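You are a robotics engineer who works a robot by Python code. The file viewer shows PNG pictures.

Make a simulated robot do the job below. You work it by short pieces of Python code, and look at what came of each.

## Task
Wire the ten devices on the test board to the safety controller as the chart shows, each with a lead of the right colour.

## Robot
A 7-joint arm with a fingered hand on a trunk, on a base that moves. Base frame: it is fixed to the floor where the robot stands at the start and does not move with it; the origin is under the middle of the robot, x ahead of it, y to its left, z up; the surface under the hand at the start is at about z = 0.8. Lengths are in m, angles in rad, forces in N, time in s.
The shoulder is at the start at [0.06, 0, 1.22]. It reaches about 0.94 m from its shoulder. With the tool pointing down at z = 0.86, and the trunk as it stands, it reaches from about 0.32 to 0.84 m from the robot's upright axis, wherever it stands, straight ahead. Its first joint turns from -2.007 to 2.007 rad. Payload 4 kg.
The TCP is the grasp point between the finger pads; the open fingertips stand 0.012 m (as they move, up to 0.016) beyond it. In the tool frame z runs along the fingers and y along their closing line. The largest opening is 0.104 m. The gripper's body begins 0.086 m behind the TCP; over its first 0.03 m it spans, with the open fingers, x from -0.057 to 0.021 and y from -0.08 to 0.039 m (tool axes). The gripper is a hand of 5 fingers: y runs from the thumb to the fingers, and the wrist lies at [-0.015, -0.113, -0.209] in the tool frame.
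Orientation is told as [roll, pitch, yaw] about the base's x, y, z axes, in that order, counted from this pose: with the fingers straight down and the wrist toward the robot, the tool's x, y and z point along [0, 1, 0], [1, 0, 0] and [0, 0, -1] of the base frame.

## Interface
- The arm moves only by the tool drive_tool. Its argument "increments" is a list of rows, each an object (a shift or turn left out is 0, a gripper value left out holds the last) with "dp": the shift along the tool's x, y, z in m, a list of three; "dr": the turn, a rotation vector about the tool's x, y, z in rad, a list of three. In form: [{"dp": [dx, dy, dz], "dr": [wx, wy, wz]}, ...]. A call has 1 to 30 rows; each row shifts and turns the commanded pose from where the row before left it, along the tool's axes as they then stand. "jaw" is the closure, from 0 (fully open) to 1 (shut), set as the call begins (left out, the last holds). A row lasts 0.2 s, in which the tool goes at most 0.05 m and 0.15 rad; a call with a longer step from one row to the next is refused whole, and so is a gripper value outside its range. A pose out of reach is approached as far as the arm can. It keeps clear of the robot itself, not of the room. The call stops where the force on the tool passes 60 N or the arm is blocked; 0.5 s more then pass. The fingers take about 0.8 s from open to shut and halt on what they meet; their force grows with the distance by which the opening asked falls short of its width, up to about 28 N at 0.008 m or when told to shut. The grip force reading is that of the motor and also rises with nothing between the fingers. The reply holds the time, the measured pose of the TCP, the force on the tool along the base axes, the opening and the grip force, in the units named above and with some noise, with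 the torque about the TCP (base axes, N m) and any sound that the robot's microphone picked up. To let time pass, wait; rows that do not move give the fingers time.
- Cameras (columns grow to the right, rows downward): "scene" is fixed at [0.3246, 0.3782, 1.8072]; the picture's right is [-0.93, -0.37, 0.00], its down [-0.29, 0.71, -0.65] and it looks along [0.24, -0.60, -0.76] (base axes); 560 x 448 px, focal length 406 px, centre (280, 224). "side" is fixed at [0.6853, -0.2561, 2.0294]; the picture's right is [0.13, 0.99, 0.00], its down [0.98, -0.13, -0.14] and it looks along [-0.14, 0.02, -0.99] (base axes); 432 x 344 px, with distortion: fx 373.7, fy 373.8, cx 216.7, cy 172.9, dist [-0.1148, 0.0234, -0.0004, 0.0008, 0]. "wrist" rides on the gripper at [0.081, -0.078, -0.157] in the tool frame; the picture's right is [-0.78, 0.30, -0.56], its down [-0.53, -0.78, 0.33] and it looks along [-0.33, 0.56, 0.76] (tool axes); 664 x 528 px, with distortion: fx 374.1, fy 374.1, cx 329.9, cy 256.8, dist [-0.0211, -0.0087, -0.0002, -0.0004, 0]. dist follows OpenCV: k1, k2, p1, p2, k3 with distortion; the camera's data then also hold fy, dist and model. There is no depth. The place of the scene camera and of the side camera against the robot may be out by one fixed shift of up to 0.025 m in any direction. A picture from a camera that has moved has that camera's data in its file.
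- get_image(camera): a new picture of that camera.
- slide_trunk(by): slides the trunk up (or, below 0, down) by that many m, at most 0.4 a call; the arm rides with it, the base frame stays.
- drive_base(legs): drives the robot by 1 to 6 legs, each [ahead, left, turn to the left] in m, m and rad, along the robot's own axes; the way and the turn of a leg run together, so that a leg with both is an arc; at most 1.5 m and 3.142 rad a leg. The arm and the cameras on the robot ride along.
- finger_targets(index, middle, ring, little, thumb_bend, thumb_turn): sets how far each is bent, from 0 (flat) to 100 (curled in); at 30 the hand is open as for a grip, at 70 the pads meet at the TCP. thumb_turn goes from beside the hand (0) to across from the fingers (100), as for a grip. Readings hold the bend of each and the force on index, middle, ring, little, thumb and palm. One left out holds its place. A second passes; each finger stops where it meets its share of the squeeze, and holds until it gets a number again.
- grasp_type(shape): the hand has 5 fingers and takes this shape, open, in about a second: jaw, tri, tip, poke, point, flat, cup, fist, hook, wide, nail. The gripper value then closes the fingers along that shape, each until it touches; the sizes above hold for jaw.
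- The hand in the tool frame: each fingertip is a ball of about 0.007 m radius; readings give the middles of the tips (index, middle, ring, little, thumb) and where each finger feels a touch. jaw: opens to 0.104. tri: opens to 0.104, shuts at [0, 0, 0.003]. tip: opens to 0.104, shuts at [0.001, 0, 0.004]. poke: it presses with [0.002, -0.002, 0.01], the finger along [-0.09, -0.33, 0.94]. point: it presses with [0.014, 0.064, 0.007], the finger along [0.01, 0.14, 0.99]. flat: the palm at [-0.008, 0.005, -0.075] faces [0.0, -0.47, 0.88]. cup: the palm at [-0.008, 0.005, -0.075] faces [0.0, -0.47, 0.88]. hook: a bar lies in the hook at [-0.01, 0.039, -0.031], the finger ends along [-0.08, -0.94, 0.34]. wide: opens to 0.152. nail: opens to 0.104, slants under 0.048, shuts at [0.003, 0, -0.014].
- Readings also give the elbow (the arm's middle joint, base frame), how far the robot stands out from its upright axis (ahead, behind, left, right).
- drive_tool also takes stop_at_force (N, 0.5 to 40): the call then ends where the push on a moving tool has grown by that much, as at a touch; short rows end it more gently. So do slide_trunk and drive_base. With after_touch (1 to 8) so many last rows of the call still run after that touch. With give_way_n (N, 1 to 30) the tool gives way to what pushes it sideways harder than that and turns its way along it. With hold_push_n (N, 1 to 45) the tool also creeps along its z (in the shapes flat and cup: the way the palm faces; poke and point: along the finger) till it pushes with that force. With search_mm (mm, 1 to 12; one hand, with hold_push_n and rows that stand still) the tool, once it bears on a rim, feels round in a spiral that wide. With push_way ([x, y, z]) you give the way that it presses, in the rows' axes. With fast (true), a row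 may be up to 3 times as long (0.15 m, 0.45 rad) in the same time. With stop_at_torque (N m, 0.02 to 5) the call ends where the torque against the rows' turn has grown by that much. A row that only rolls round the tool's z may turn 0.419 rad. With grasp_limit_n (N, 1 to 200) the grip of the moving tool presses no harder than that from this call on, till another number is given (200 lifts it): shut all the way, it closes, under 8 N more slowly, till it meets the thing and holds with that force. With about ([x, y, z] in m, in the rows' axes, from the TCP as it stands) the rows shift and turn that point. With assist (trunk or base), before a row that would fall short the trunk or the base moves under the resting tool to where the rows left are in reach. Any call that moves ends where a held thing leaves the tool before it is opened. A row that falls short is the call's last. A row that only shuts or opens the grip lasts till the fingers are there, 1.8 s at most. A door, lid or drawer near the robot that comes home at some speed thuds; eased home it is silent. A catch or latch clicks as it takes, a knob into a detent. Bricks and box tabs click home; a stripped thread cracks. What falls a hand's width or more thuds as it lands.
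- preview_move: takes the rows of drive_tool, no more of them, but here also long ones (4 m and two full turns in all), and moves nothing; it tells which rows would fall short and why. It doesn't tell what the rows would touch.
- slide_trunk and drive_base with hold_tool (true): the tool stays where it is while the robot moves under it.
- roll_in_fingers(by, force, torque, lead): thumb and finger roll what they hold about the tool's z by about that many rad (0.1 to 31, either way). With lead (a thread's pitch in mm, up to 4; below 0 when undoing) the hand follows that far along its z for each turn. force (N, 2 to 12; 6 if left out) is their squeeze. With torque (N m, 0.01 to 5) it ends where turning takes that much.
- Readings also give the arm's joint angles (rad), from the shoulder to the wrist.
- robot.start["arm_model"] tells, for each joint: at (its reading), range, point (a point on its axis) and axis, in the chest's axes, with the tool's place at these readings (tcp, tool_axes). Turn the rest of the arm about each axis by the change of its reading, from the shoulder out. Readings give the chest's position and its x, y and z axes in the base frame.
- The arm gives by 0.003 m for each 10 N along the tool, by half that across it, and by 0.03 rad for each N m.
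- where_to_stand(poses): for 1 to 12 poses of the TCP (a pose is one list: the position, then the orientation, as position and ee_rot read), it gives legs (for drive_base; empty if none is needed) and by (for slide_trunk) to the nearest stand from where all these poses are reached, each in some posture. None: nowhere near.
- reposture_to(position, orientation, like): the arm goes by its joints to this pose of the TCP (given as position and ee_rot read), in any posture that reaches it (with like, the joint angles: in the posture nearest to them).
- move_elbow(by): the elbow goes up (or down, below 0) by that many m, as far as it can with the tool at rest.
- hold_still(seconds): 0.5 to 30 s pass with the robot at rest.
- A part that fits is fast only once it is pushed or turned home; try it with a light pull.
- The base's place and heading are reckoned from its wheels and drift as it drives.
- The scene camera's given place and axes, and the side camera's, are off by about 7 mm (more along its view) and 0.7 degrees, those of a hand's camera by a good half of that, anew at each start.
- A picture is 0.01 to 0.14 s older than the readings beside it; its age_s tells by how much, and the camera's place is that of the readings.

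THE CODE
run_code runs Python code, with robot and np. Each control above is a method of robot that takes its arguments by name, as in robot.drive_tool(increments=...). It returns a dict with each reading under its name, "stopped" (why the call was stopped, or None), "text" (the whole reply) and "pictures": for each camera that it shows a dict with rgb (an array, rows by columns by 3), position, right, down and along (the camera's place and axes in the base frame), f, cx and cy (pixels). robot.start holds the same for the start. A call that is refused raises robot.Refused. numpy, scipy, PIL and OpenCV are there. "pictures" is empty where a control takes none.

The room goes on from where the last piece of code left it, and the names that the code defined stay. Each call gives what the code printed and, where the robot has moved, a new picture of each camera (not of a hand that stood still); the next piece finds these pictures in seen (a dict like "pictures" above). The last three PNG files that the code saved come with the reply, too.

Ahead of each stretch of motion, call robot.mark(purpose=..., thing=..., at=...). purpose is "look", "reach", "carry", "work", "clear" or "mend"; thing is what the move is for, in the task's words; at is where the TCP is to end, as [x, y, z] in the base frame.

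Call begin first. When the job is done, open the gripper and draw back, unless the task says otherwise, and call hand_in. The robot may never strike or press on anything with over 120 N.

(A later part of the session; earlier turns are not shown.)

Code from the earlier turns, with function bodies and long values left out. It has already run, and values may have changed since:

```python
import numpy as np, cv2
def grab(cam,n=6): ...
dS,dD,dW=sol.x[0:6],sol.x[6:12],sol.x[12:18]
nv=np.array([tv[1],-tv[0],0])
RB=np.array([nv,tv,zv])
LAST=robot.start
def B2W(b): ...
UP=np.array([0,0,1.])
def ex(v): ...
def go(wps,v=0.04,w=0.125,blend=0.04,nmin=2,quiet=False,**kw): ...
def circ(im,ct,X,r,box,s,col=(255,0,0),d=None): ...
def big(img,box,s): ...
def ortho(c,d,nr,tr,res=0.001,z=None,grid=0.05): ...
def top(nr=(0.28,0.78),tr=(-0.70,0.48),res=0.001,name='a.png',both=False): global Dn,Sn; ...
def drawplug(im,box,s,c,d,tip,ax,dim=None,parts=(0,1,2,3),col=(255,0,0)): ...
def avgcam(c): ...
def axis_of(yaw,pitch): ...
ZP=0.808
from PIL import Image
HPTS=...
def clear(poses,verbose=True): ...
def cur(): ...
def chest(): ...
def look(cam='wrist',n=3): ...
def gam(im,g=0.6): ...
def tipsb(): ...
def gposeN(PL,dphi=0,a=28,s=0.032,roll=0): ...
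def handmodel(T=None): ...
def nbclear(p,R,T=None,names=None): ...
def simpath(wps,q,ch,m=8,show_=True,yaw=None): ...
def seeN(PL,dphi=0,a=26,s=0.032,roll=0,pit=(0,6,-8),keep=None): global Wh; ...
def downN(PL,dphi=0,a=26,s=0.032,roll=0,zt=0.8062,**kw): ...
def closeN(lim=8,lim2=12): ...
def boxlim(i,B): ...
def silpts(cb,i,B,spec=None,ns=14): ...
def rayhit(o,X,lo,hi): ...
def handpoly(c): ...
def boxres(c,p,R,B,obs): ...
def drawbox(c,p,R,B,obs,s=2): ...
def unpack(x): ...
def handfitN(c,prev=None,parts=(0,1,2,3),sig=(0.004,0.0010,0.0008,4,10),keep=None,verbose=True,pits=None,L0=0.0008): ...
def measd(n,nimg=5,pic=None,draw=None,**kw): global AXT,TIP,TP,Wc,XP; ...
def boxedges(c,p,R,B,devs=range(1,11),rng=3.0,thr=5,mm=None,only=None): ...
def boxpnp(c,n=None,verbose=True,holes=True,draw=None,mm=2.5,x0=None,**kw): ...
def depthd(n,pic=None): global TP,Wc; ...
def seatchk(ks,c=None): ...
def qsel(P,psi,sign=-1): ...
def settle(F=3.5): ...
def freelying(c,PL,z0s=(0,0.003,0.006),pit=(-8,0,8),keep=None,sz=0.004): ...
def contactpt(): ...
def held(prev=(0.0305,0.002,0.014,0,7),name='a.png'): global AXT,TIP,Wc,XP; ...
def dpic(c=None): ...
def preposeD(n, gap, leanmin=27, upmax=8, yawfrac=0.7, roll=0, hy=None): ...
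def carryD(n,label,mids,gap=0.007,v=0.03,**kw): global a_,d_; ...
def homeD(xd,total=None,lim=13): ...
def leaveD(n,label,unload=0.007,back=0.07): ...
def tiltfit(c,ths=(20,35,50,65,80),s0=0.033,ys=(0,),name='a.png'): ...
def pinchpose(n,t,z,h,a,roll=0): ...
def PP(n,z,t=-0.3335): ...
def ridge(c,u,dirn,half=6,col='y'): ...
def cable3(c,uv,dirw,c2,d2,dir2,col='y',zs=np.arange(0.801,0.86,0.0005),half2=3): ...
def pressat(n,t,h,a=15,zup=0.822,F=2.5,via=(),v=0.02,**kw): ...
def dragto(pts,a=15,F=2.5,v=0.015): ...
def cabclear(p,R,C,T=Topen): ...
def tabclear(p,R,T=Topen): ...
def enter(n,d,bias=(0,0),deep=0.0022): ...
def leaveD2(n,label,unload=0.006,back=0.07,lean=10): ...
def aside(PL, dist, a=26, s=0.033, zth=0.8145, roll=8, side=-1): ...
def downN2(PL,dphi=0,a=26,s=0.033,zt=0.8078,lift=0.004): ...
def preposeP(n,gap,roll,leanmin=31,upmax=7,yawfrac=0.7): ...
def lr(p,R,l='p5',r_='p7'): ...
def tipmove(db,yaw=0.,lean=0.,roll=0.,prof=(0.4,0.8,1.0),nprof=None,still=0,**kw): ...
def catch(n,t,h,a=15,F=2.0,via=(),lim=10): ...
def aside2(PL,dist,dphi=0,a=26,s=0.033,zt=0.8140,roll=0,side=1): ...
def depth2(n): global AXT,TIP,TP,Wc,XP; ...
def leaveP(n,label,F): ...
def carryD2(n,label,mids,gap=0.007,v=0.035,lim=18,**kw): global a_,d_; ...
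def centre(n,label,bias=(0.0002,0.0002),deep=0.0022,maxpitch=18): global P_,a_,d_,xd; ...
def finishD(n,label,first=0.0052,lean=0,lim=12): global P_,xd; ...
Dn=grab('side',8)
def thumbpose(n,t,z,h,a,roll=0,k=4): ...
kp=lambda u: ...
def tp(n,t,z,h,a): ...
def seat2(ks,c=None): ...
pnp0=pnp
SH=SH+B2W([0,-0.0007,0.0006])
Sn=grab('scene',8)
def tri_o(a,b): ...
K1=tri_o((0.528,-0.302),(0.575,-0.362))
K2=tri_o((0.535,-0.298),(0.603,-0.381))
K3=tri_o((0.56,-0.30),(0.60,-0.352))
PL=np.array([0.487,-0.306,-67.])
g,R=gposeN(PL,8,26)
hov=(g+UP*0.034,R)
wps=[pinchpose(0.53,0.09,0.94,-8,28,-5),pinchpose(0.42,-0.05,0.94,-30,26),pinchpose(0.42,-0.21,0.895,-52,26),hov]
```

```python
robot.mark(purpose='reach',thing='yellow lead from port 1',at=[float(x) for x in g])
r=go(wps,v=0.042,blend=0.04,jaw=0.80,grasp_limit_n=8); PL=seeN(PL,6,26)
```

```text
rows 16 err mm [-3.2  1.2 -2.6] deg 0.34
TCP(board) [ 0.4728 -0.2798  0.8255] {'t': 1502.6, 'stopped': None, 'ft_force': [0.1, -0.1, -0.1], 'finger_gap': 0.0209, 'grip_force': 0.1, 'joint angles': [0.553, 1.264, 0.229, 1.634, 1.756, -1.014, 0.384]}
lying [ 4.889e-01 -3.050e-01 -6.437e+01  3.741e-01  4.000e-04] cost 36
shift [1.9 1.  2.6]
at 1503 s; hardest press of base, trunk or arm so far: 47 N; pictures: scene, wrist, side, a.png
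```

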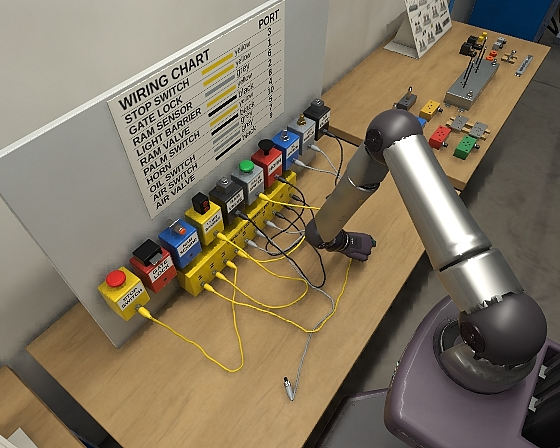

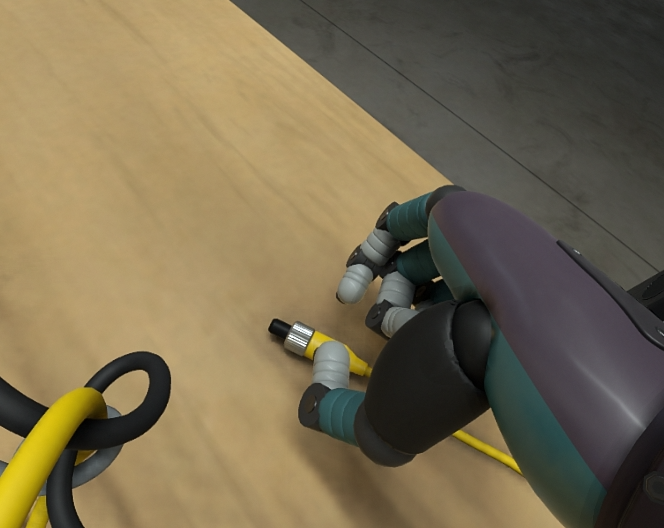

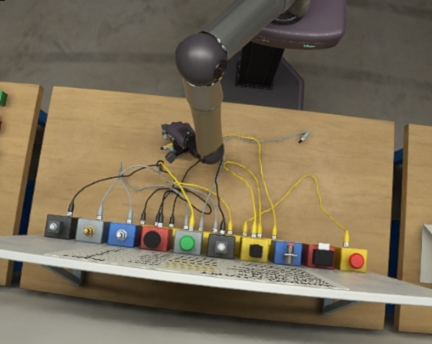

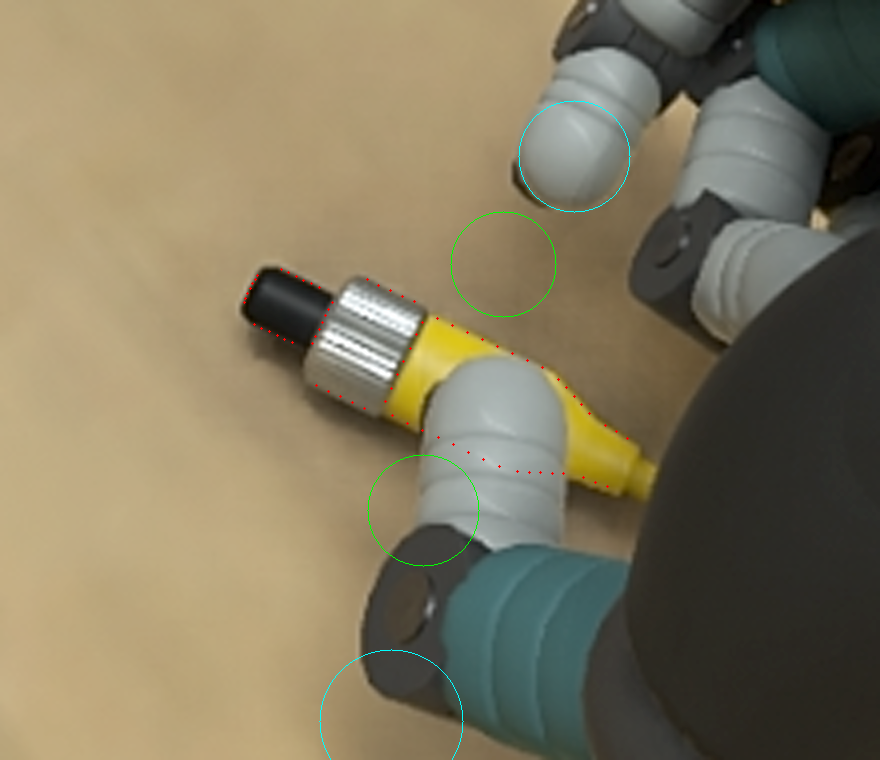

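```python
r=downN(PL,4,26,s=0.033,zt=0.8072); settle(F=2.8); r=closeN(); held(); print('delta pic %.1f'%dpic(), LAST['joint angles'])
```

```text
rows 6 err mm [2.9 2.1 1.7] deg 0.32
TCP(board) [ 0.4784 -0.2773  0.7941] {'t': 1504.2, 'stopped': None, 'ft_force': [0.5, -0.1, 5.4], 'finger_gap': 0.0213, 'grip_force': 0.0, 'joint angles': [0.539, 1.356, 0.223, 1.546, 1.759, -1.012, 0.408]}
F [0.5, -0.1, 5.4] M [0.06, 0.03, 0.06] [1.7, 2.1, 0.0, 0.0, 0.7, 0.0] touch [[0.4571, -0.2819, 0.8003], [0.4656, -0.2595, 0.8107], None, None, [0.4942, -0.2622, 0.8003]] tips [[0.4606, -0.283, 0.808], [0.4922, -0.2654, 0.8091]]
shut 8.2 0.0125 [7.2, 0.0, 0.0, 0.0, 6.4, 0.0] [0.3, 0.2, 3.0] [0.8077 0.8084]
lift None 5.4 0.0093 [5.5, 0.1, 0.1, 0.1, 5.4, 0.0] [0.8195 0.8199]
   idx [ -3.7 -11.1  13.6] thb [-5.5 14.2 13.7] touch [-4.2 -7.5 14.1] [-6.3  7.8 15.1]
hand: s,L,U,yaw,pitch [31.   2.4 16.6 -1.   6.3] sd [0.1 0.2 0.4 0.3 0.6] spread [0.  0.  0.  0.  0.1] 7 finger mid [-4.6  1.6 13.6] cost 16
delta by touch 2.4
delta pic 1.8 [0.545, 1.326, 0.23, 1.567, 1.768, -1.018, 0.398]
at 1507 s; hardest press of base, trunk or arm so far: 47 N; pictures: scene, wrist, side, a.png
```

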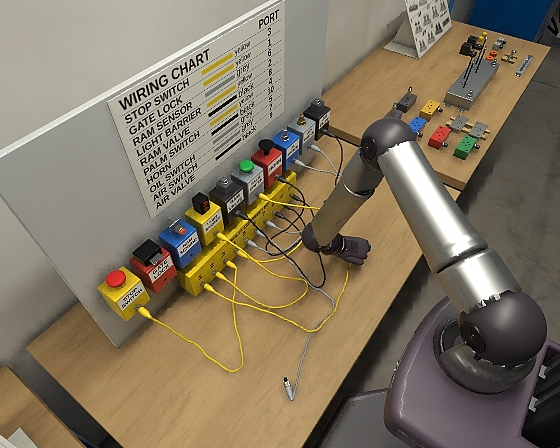

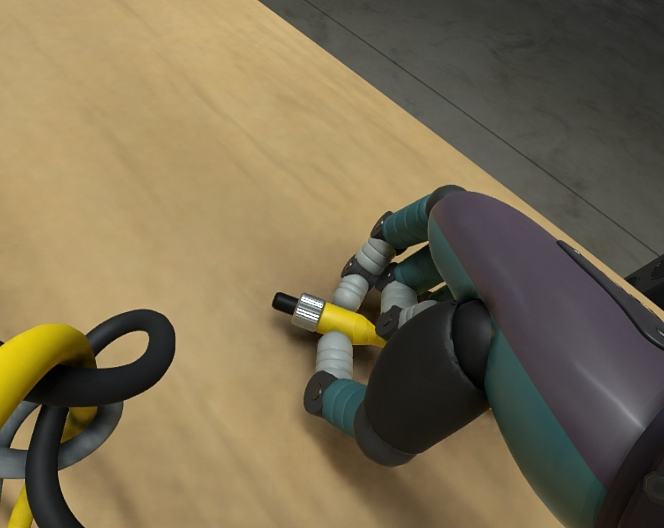

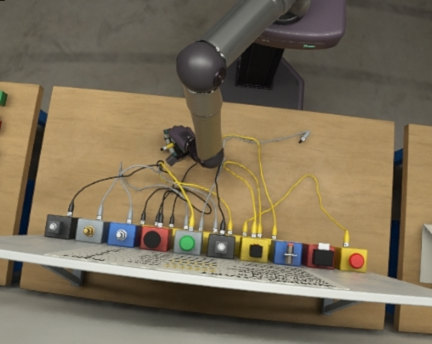

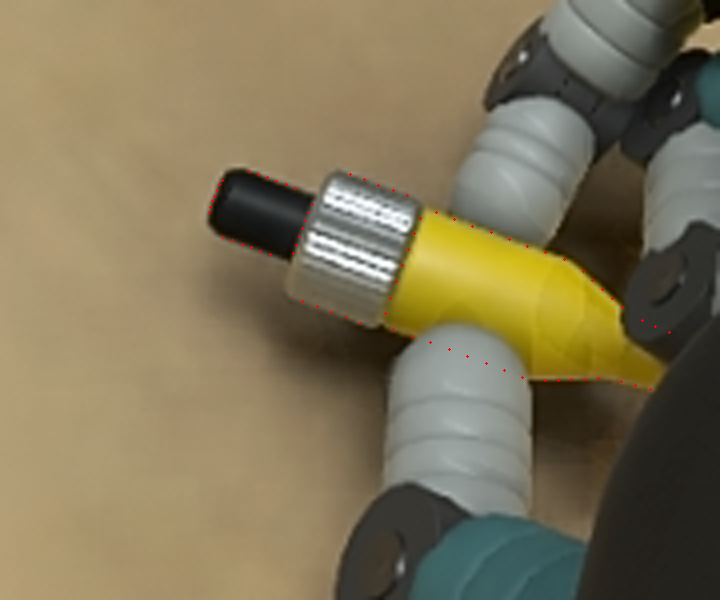

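```python
mids=[pinchpose(0.45,-0.255,0.87,-52,26),pinchpose(0.425,-0.14,0.925,-26,26),pinchpose(0.45,0.02,0.965,0,26),pinchpose(0.52,0.14,0.985,10,27)]
pp,Rp=preposeD('d2',0.007,leanmin=28); q=simpath(mids+[(pp-0.05*nv+UP*0.006,Rp),(pp,Rp),(pp+nv*0.022+UP*0.004,Rp)],np.array(LAST['joint angles']),chest()[0]); clear([(pp+nv*0.022+UP*0.004,Rp)]); print(nbclear(pp+nv*0.022+UP*0.004,Rp))
r=carryD2('d2','yellow lead plug to GATE LOCK',mids,v=0.028,leanmin=28)
print(LAST['ft_force'],LAST['finger forces'])
```

```text
0 [ 0.451 -0.258  0.856] [ 0.53  1.15  0.21  1.84  1.64 -0.96  0.47] margin 0.81 step 0.04 E [ 0.4  -0.14  1.38] W [ 0.48 -0.11  1.04] arm/board 0.177 hand 0.029 chest 0.198
1 [ 0.427 -0.143  0.911] [ 0.33  0.96  0.27  2.26  1.33 -1.    0.69] margin 0.39 step 0.06 E [ 0.39 -0.07  1.43] W [0.38 0.01 1.09] arm/board 0.231 hand 0.080 chest 0.135
2 [0.453 0.018 0.951] [ 0.03  0.87  0.49  2.34  1.4  -1.13  0.6 ] margin 0.31 step 0.04 E [0.39 0.01 1.46] W [0.35 0.13 1.13] arm/board 0.318 hand 0.133 chest 0.100
3 [0.523 0.139 0.971] [-0.13  0.89  0.6   2.06  1.54 -1.21  0.32] margin 0.34 step 0.04 E [0.39 0.06 1.45] W [0.4  0.23 1.15] arm/board 0.302 hand 0.171 chest 0.106
4 [0.654 0.181 0.977] [-0.18  1.08  0.58  1.5   1.71 -1.32  0.03] margin 0.65 step 0.08 E [0.42 0.08 1.4 ] W [0.54 0.29 1.15] arm/board 0.160 hand 0.074 chest 0.182
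5 [0.704 0.181 0.971] [-0.18  1.16  0.57  1.31  1.7  -1.32 -0.1 ] margin 0.68 step 0.03 E [0.43 0.08 1.37] W [0.59 0.29 1.15] arm/board 0.111 hand 0.029 chest 0.269
6 [0.726 0.181 0.975] [-0.19  1.18  0.57  1.22  1.7  -1.32 -0.17] margin 0.69 step 0.01 E [0.44 0.08 1.36] W [0.62 0.29 1.15] arm/board 0.092 hand 0.010 chest 0.279
clearance [(('thumb', 'gate tongue'), 10), (('knuckle', 'gate tongue'), 11), (('index', 'devices'), 19)]
(31.0, 'thumbp')
clear 0.029 plugs (32.9, 'thumbp')
end q [-0.18  1.16  0.57  1.31  1.7  -1.32 -0.1 ]
rows 27 err mm [ 3.4 -0.3 -3.6] deg 0.49
TCP(board) [0.7079 0.1805 0.967 ] {'t': 1513.2, 'stopped': None, 'ft_force': [-0.3, 0.3, -0.2], 'finger_gap': 0.0096, 'grip_force': 8.1, 'joint angles': [-0.188, 1.169, 0.56, 1.3, 1.695, -1.316, -0.094]}
   idx [ -5.1 -10.8  12.7] thb [-5.5 14.2 13.7] touch [-4.3 -5.7 13.4] [-5.4  8.7 13.8]
hand: s,L,U,yaw,pitch [32.2  2.  15.1 -2.5  8.7] sd [0.1 0.2 0.4 0.3 0.7] spread [0. 0. 0. 0. 0.] 1 finger mid [-5.3  1.7 13.2] cost 22
boxpnp n=63 score 56 holes {'d3': [-0.1, 0.3]} shift [-1.9 -0.1 -0.6] mrad [0.1 0.9 0.5] sd [0.07 0.09 0.14]
socket - tip [5.2 2.2 3.8] yaw/pitch [-3.1  3.7] hand yaw -0.6 lean 28.0 cam 0.020
delta pic 1.5
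[-0.3, 0.3, -0.2] [7.0, 0.0, 0.0, 0.0, 6.9, 0.0]
at 1513 s; hardest press of base, trunk or arm so far: 47 N; pictures: scene, wrist, side, a.png
```

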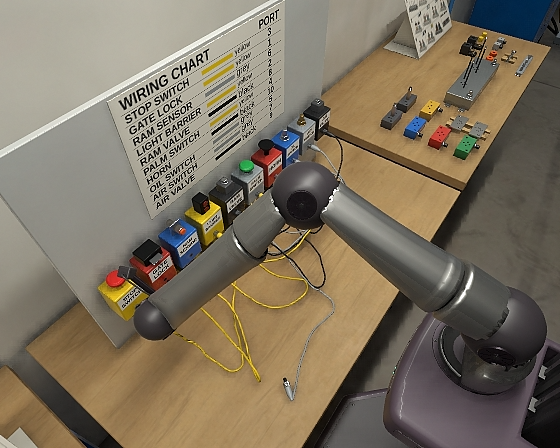

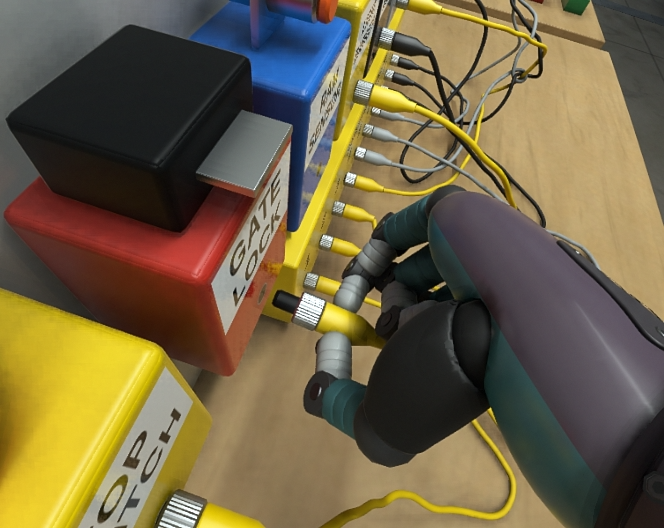

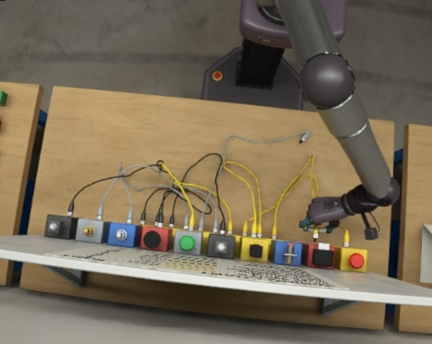

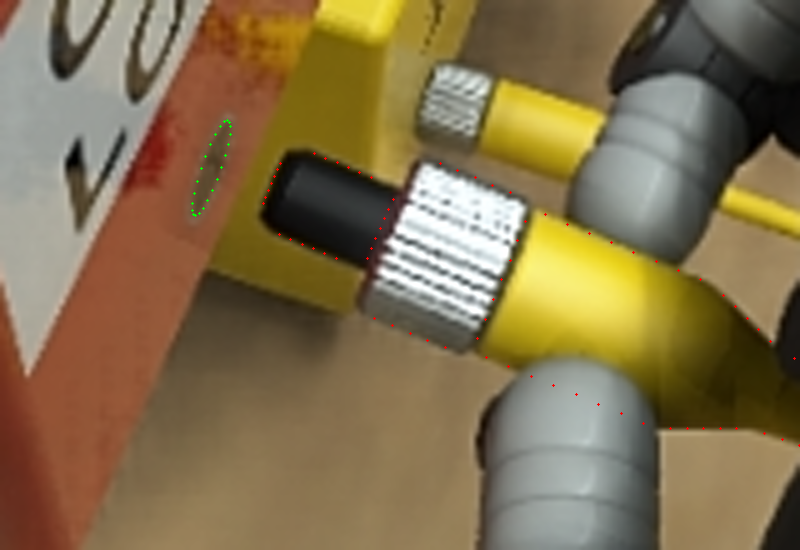

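```python
xd=centre('d2','yellow lead plug in GATE LOCK',bias=(0,-0.0001),deep=0.0026); print(LAST['ft_force'],LAST['finger forces'])
```

```text
F [-0.   0.6 -0.4] grip 8.2 [7.0, 0.0, 0.0, 0.0, 7.0, 0.0] None HEARD None
   idx [ -5.1 -10.8  12.7] thb [-5.5 14.2 13.7] touch [-4.5 -6.3 14. ] [-6.5  8.1 14.6]
hand: s,L,U,yaw,pitch [32.3  2.  15.  -2.4  9.2] sd [0.1 0.2 0.3 0.3 0.6] spread [0.  0.  0.  0.  0.1] 2 finger mid [-5.3  1.7 13.2] cost 18
boxpnp n=68 score 61 holes {'d2': [0.0, 0.0]} shift [-2.3  0.1  0.1] mrad [-0.2  1.7  1.8] sd [0.07 0.09 0.14]
socket - tip [ 3.6  0.3 -0.1] yaw/pitch [-1.   4.1] hand yaw 1.4 lean 27.9 cam 0.021
adv [ 4.6  0.3 -0.1] F [-0.6 -0.5 -1.3] grip 7.8 None HEARD None
   idx [ -5.1 -10.8  12.7] thb [-5.5 14.2 13.7] touch [-3.6 -7.  13.4] [-5.5  8.3 14. ]
boxpnp n=54 score 48 holes {} shift [-1.1  0.2  0.4] mrad [-0.4  0.6  1.2] sd [0.08 0.11 0.15]
   axis at pinch-socket [-30.3   1.1  -1.6] depth by s 1.9 | depth,yaw,pitch,t,z [ 1.1 -0.5  5.1  0.1 -0. ] cost 19
[-0.7, -0.3, -1.3] [7.2, 0.1, 0.0, 0.0, 6.7, 0.0]
at 1515 s; hardest press of base, trunk or arm so far: 47 N; pictures: scene, wrist, side, a.png, b.png
```

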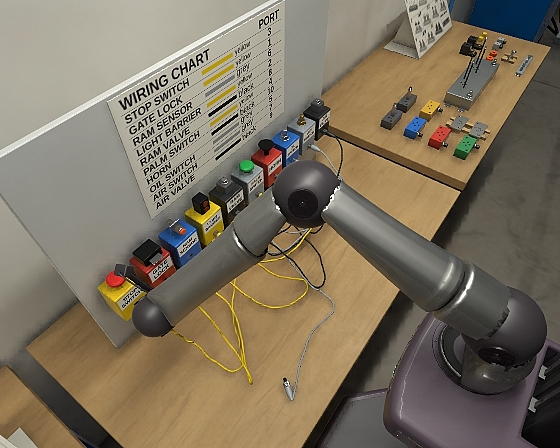

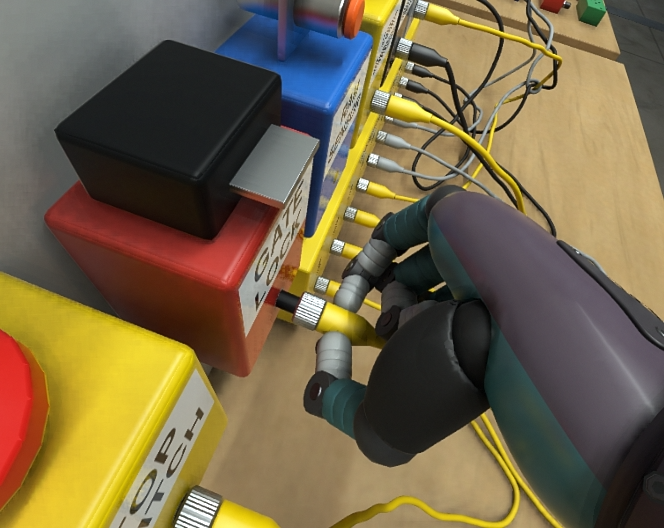

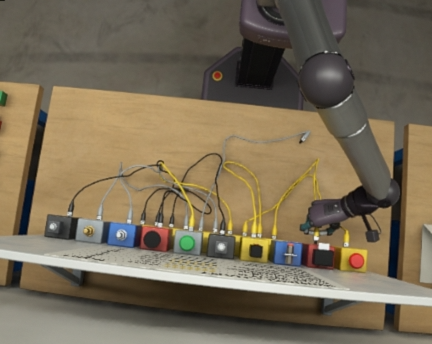

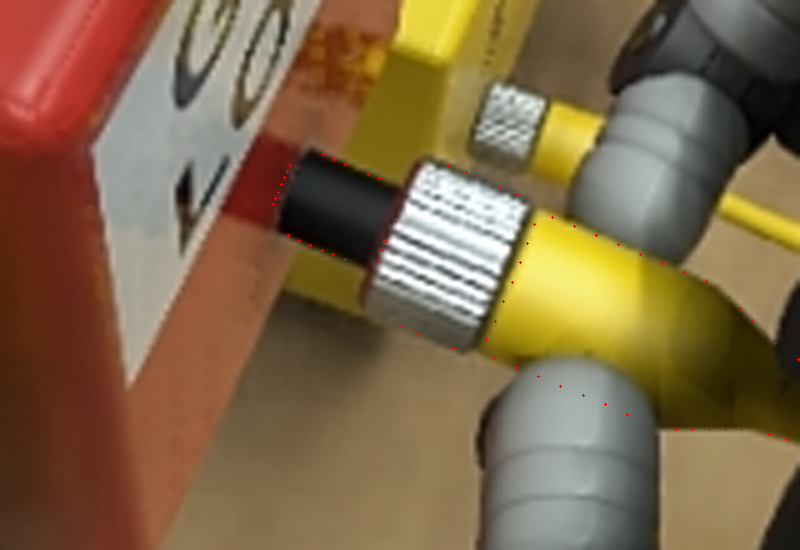

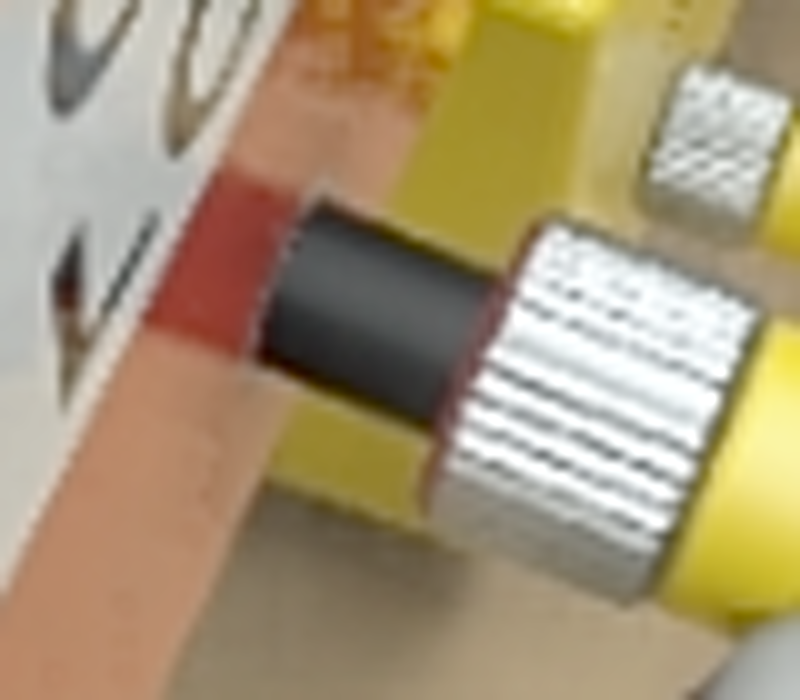

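```python
p,R=cur(); p=p+nv*0.013+UP*0.002; clear([(p,R),(p+UP*0.013-nv*0.005,R),(p+UP*0.026-nv*0.010,R),(p+UP*0.04-nv*0.04,R)])
P_=np.array([-0.0303,0.0006,-0.0022]); r=finishD('d2','yellow lead plug in GATE LOCK',lean=1,lim=14)
```

```text
clearance [(('thumb', 'gate tongue'), 8), (('knuckle', 'gate tongue'), 9), (('index', 'gate tongue'), 15)]
pinch adv [ 4.4 -0.5  3.1] F [-5.5 -0.4 -1.1] grip 14.2 None HEARD None cam 0.014 (32.6, 'thumbp')
   idx [ -5.1 -10.8  12.7] thb [-6.1 13.3 15.5] touch [-3.9 -6.3 14.2] [-6.5  8.  15.5]
boxpnp n=54 score 49 holes {} shift [-2.1  0.1 -0.5] mrad [0.8 0.5 1. ] sd [0.08 0.12 0.15]
   axis at pinch-socket [-26.3   0.3   0.4] depth by s 6.0 | depth,yaw,pitch,t,z [ 5.3 -0.3 -2.2 -0.1 -0. ] cost 31
push 10.8 mm, t -0.2 z -0.4
adv [ 7.5  0.4 -0.7] F [-13.3  -0.4  -0.5] grip 14.0 None HEARD snap
   idx [ -5.1 -10.8  12.7] thb [-6.6 13.1 14.8] touch [-4.6 -7.7 14.1] [-6.6  8.1 14.6]
[13.9, 0.0, 0.0, 0.0, 13.8, 0.0]
[0.0, 1.3, 0.1, 0.0, 0.0, 0.0] [-0.1, -0.1, 1.5]
rows 6 err mm [-0.7  2.1  0.5] deg 0.36
TCP(board) [0.6551 0.1921 1.0281] {'t': 1522.4, 'stopped': None, 'ft_force': [0.1, -0.8, 0.4], 'finger_gap': 0.0206, 'grip_force': 0.1, 'joint angles': [-0.223, 0.962, 0.565, 1.618, 1.611, -1.328, 0.201]}
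boxpnp n=170 score 120 holes {'d3': [-0.1, 0.0]} shift [-1.7 -0.7  0. ] mrad [ 1.5 -3.   4.3] sd [0.1  0.07 0.27]
d2 depth,yaw,pitch,t,z [ 7.6 -4.6 -9.5  0.3  0. ] cost 6
at 1522 s; hardest press of base, trunk or arm so far: 47 N; pictures: scene, wrist, side, a.png, b.png
```

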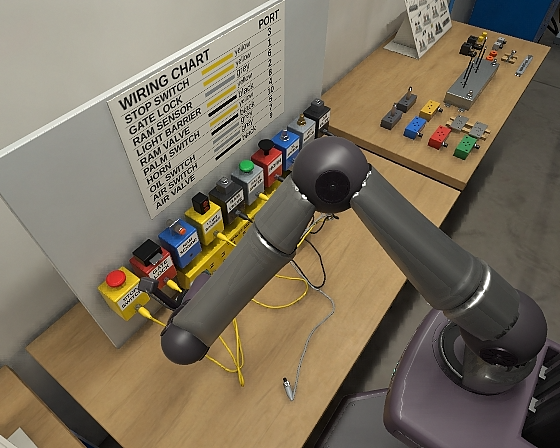

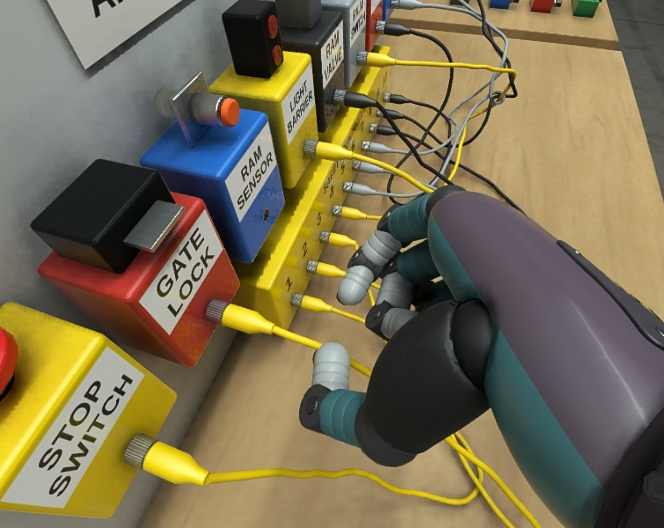

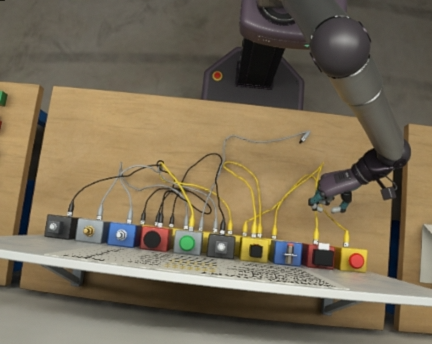

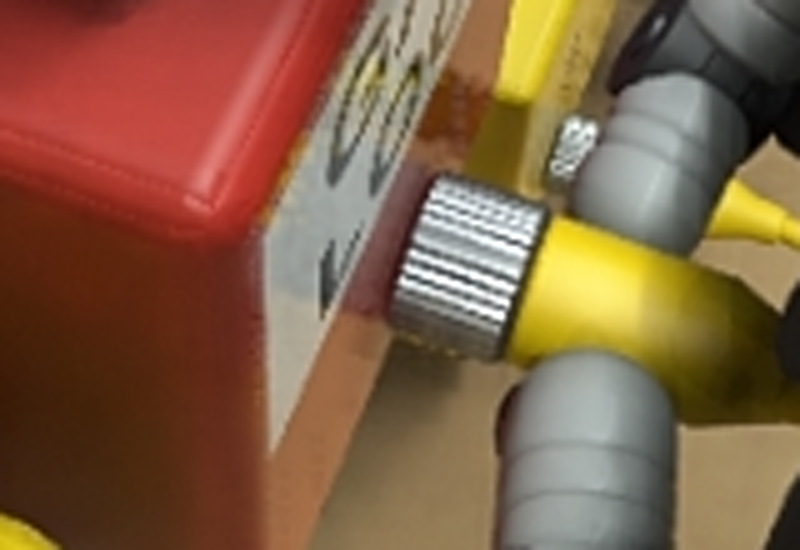

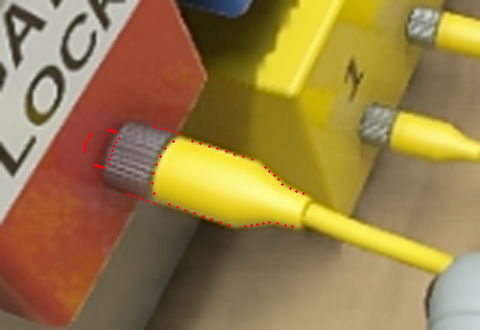

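```python
seat2(['d2','d1','d4'])
top(nr=(0.28,0.78),tr=(-0.25,0.36),res=0.0005,name='a.png')
Sn=grab('scene',8); Image.fromarray(ortho(Sn,dS,(0.33,0.48),(0.05,0.25),0.0002)).save('b.png'); Image.fromarray(ortho(Dn,dD,(0.33,0.48),(0.05,0.25),0.0002)).save('c.png')
```

```text
d2 [10.3 -0.6  0.6  0.3  0.1] cost 13
d1 [ 9.7 -0.2  0.7  0.3 -0. ] cost 9
d4 [10.9  0.9  0.9  0.   0.1] cost 8
at 1522 s; hardest press of base, trunk or arm so far: 47 N; pictures: a.png, b.png, c.png
```

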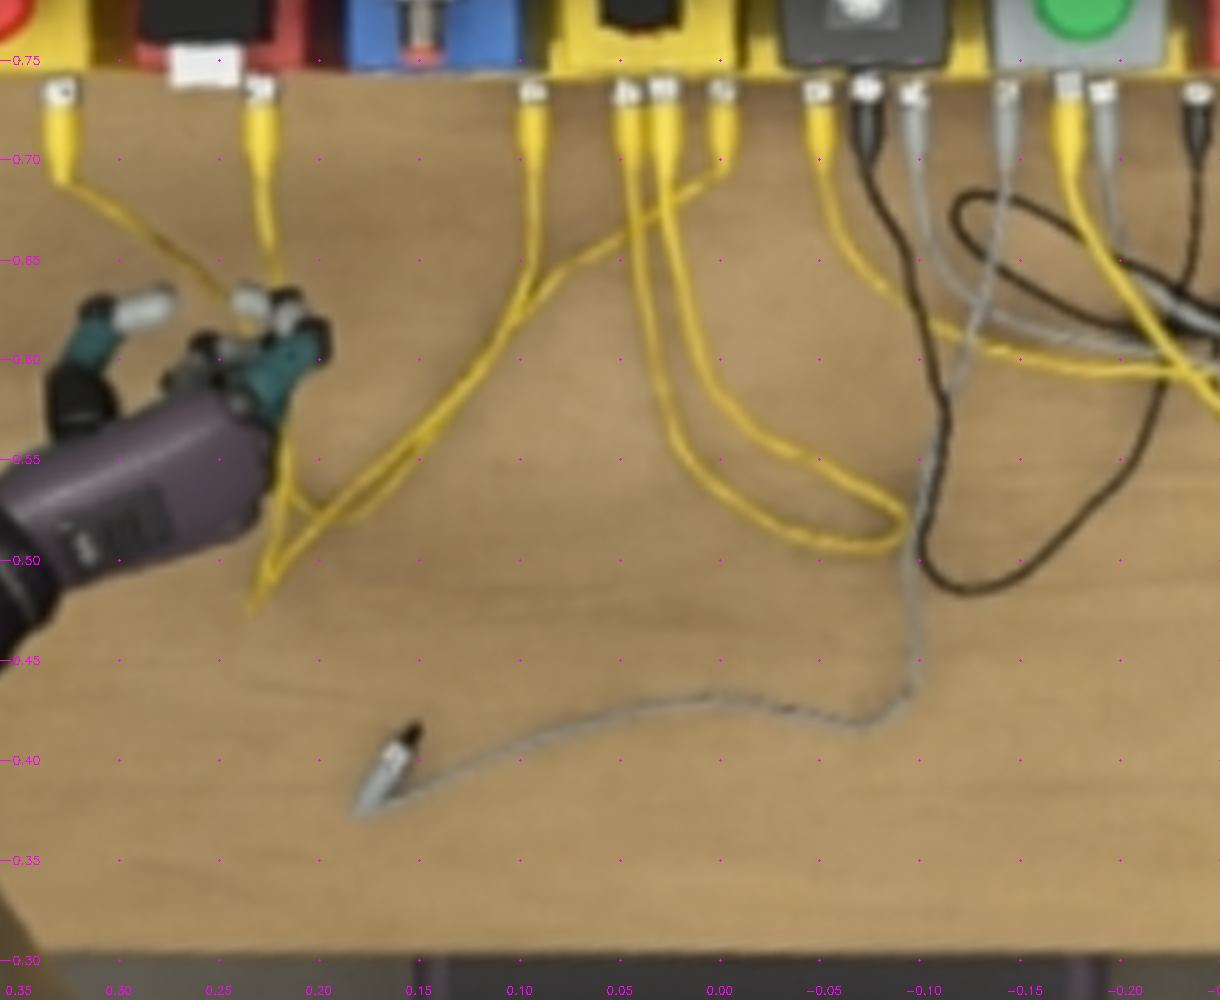

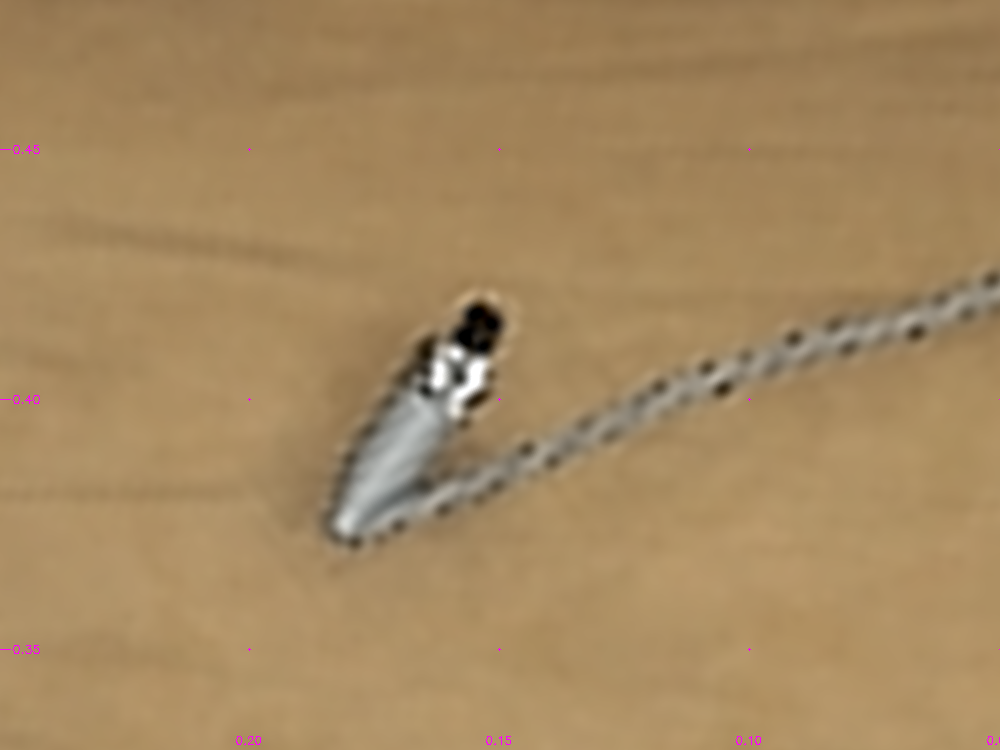

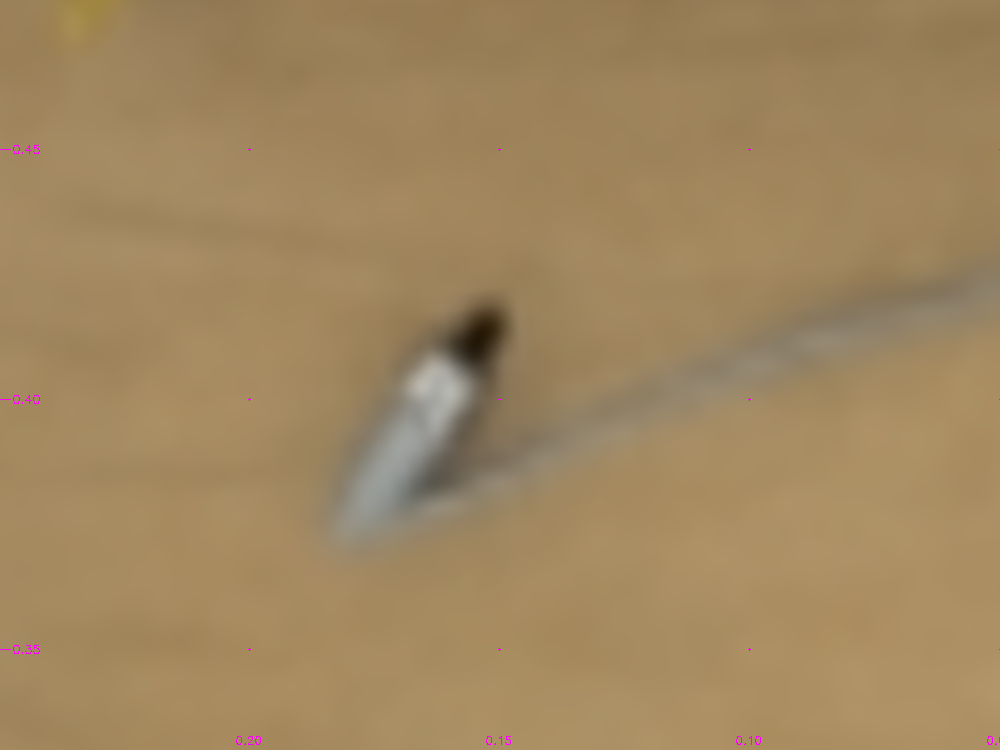

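```python
tl=np.array([0.372,0.181]); arc=lambda an,r=0.0505: tl+r*np.array([np.cos(np.radians(an)),np.sin(np.radians(an))])
c0=arc(-49); hv=thumbpose(c0[0],c0[1],0.842,-12,18,k=0)
wps=[pinchpose(0.54,0.17,1.03,-3,30),pinchpose(0.44,0.16,0.95,-8,22),hv]
ce=arc(18); q=simpath(wps+[thumbpose(c0[0],c0[1],0.81,-12,18,k=0),thumbpose(ce[0],ce[1],0.81,15,22,k=0),gposeN((0.42,0.207,25),0,26)],np.array(LAST['joint angles']),chest()[0])
```

```text
0 [0.545 0.169 1.016] [-0.19  0.87  0.65  1.87  1.79 -1.36  0.3 ] margin 0.64 step 0.03 E [0.38 0.07 1.46] W [0.43 0.29 1.19] arm/board 0.211 hand 0.088 chest 0.216
1 [0.443 0.159 0.935] [-0.25  1.03  0.65  2.    1.85 -1.32  0.53] margin 0.65 step 0.03 E [0.41 0.1  1.42] W [0.37 0.28 1.12] arm/board 0.281 hand 0.157 chest 0.144
2 [0.411 0.16  0.828] [-0.32  1.31  0.55  1.87  1.78 -1.23  0.66] margin 0.66 step 0.04 E [0.44 0.13 1.32] W [0.36 0.29 1.02] arm/board 0.304 hand 0.054 chest 0.145
3 [0.411 0.16  0.796] [-0.34  1.4   0.52  1.81  1.74 -1.2   0.68] margin 0.78 step 0.01 E [0.44 0.14 1.3 ] W [0.36 0.29 0.99] arm/board 0.295 hand 0.022 chest 0.158
4 [0.419 0.214 0.796] [-0.53  1.39  0.46  1.87  1.46 -1.2   0.65] margin 0.78 step 0.04 E [0.42 0.2  1.3 ] W [0.3  0.3  0.98] arm/board 0.299 hand 0.018 chest 0.136
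5 [0.396 0.194 0.794] [-0.59  1.42  0.39  2.02  1.22 -1.22  0.85] margin 0.63 step 0.03 E [0.41 0.21 1.29] W [0.25 0.25 0.98] arm/board 0.329 hand 0.011 chest 0.082
at 1522 s; hardest press of base, trunk or arm so far: 47 N; pictures: none, as the robot has not moved
```

```python
robot.mark(purpose='reach',thing='grey lead from port 6',at=[float(x) for x in gposeN((0.42,0.207,25),0,26)[0]])
r=go(wps,v=0.04,blend=0.035,jaw=0.78,grasp_limit_n=8)
Wh=avgcam(look(n=4)[0]); box=(200,230,440,480); im=gam(big(Wh['rgb'],box,4),0.85)
drawplug(im,box,4,Wh,dW,B2W([0.4185,0.151,ZP]),axis_of(-33,0))
g,R=thumbpose(c0[0],c0[1],0.8095,-12,18,k=0)
for k in (0,4): circ(im,Wh,g+R@Wh['tips'][k],0.0075,box,4,(0,255,0),dW)
Image.fromarray(im).save('a.png')
```

```text
rows 11 err mm [-0.2 -1.9 -0.7] deg 0.39
TCP(board) [0.411  0.1577 0.8274] {'t': 1525.1, 'stopped': None, 'ft_force': [0.0, 0.2, -0.8], 'finger_gap': 0.0221, 'grip_force': 0.1, 'joint angles': [-0.323, 1.314, 0.555, 1.876, 1.77, -1.225, 0.67]}
at 1525 s; hardest press of base, trunk or arm so far: 47 N; pictures: scene, wrist, side, a.png
```

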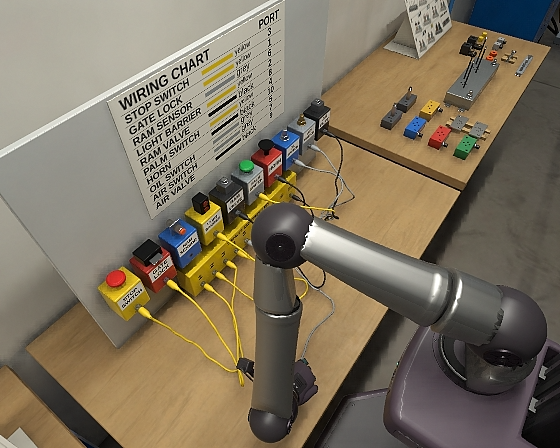

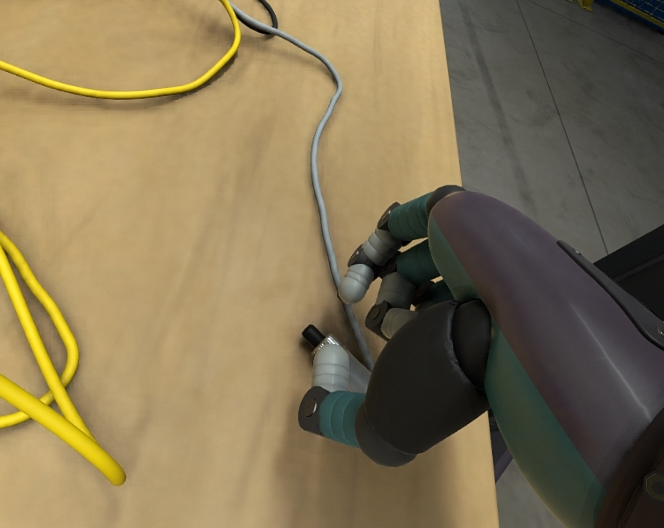

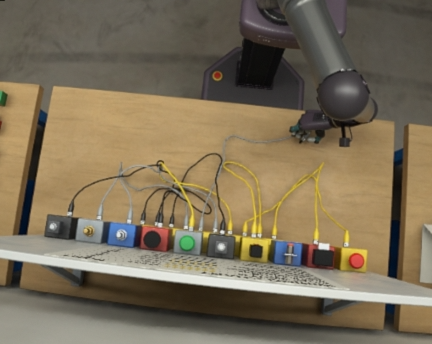

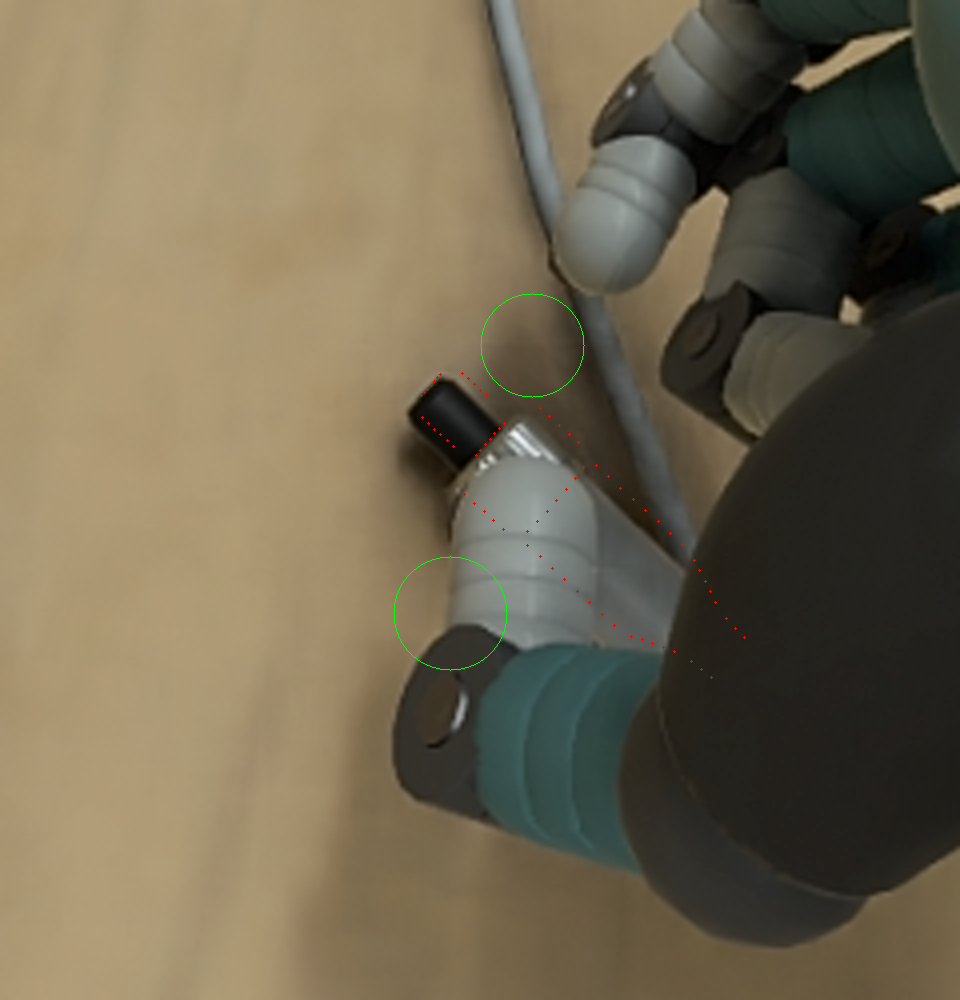

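```python
off=cur()[0]-Wh['ap']; tl=np.array([0.373,0.183])
def tp(c,z,h,a): p,R=thumbpose(c[0],c[1],z,h,a,k=0); return p+off,R
wps=[tp(arc(-49,0.050),0.820,-12,18),tp(arc(-48,0.050),0.8095,-12,18)]
for i,an in enumerate((-35,-20,-5,10,20)): wps.append(tp(arc(an,0.050),0.8095,-8+i*6,18+i))
r=go(wps,v=0.011,blend=0.003); print(r['finger forces'],tipsb()[[0,4]])
Wh=avgcam(look(n=3)[0]); box=(240,230,440,420); Image.fromarray(gam(big(Wh['rgb'],box,5),0.85)).save('a.png')
```

```text
rows 10 err mm [0.8 0.  1.9] deg 0.62
TCP(board) [0.4181 0.2185 0.7989] {'t': 1527.5, 'stopped': None, 'ft_force': [1.7, -1.0, 6.1], 'finger_gap': 0.0229, 'grip_force': 0.0, 'joint angles': [-0.532, 1.384, 0.473, 1.868, 1.463, -1.21, 0.625]}
[1.7, 0.0, 5.1, 0.1, 0.0, 0.0] [[0.4211 0.1997 0.8124]
 [0.4087 0.2372 0.8136]]
at 1528 s; hardest press of base, trunk or arm so far: 47 N; pictures: scene, wrist, side, a.png
```

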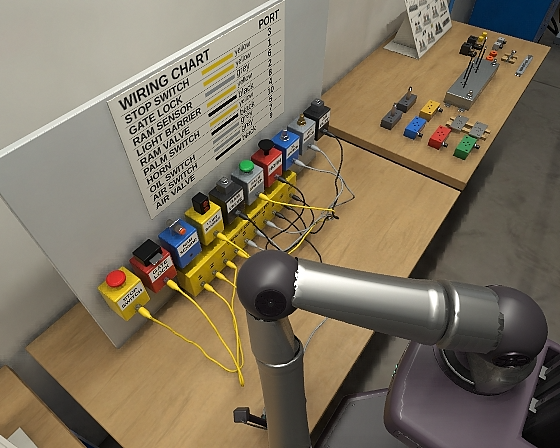

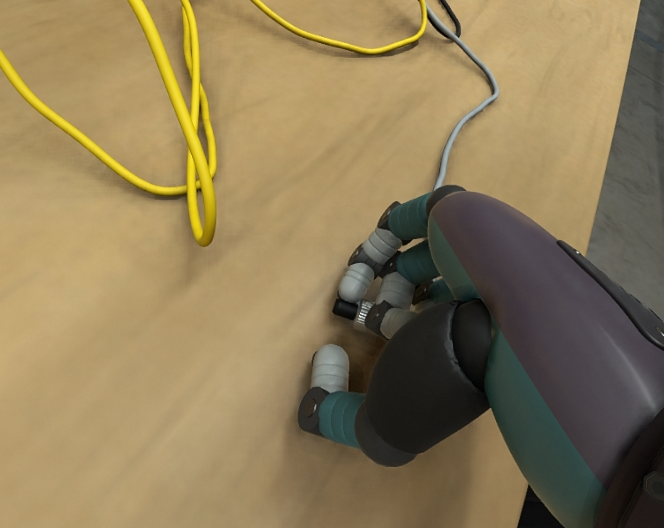

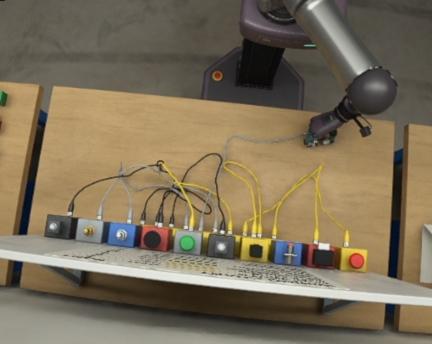

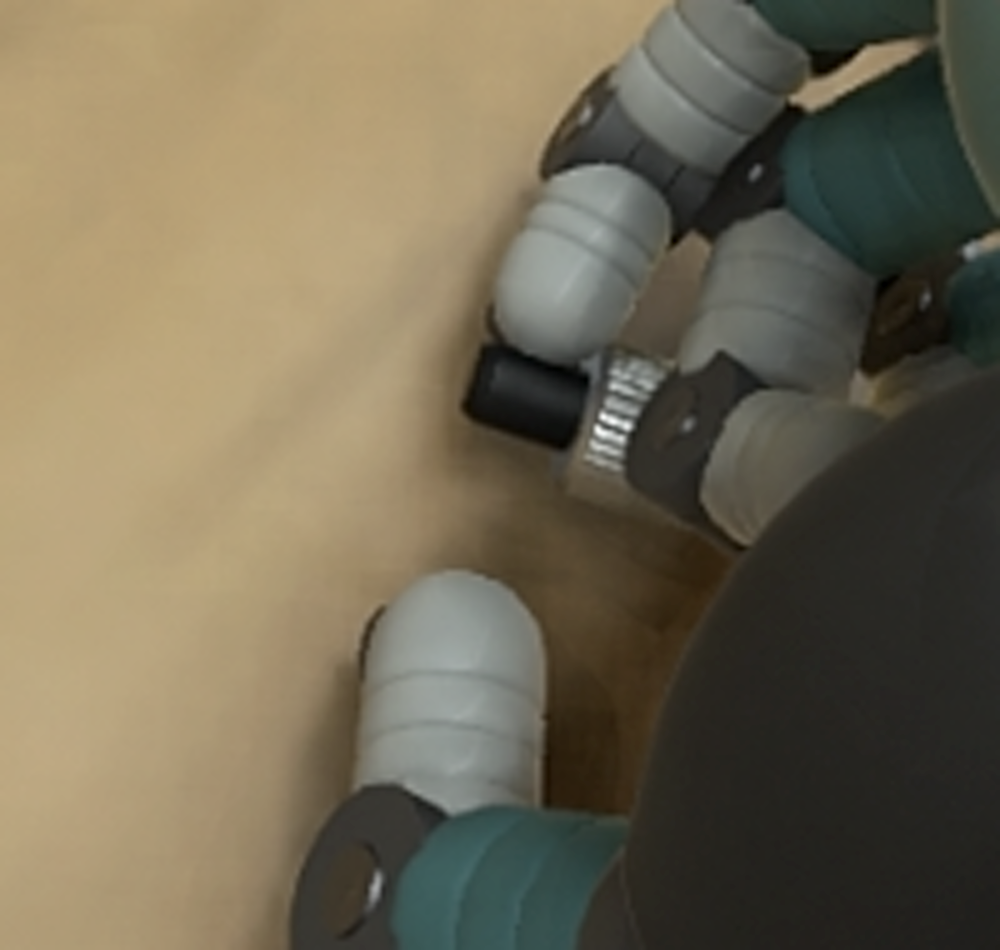

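```python
PL=np.array([0.424,0.211,14.]); g,R=gposeN(PL,0,26); p,R0=cur()
r=go([(p+UP*0.014,R0),(g+UP*0.026+off,R)],v=0.016,blend=0.006,jaw=0.80)
PL=seeN(PL,0,26)
```

```text
rows 5 err mm [-0.1  1.1 -2.6] deg 0.37
TCP(board) [0.3969 0.2038 0.8174] {'t': 1528.9, 'stopped': None, 'ft_force': [-0.2, 0.2, -0.4], 'finger_gap': 0.0203, 'grip_force': 0.1, 'joint angles': [-0.559, 1.354, 0.475, 1.981, 1.433, -1.246, 0.819]}
lying [ 4.2780e-01  1.9080e-01  2.0628e+00  7.9902e+00 -1.0000e-04] cost 57
shift [  3.8 -20.2 -11.9]
at 1529 s; hardest press of base, trunk or arm so far: 47 N; pictures: scene, wrist, side, a.png
```

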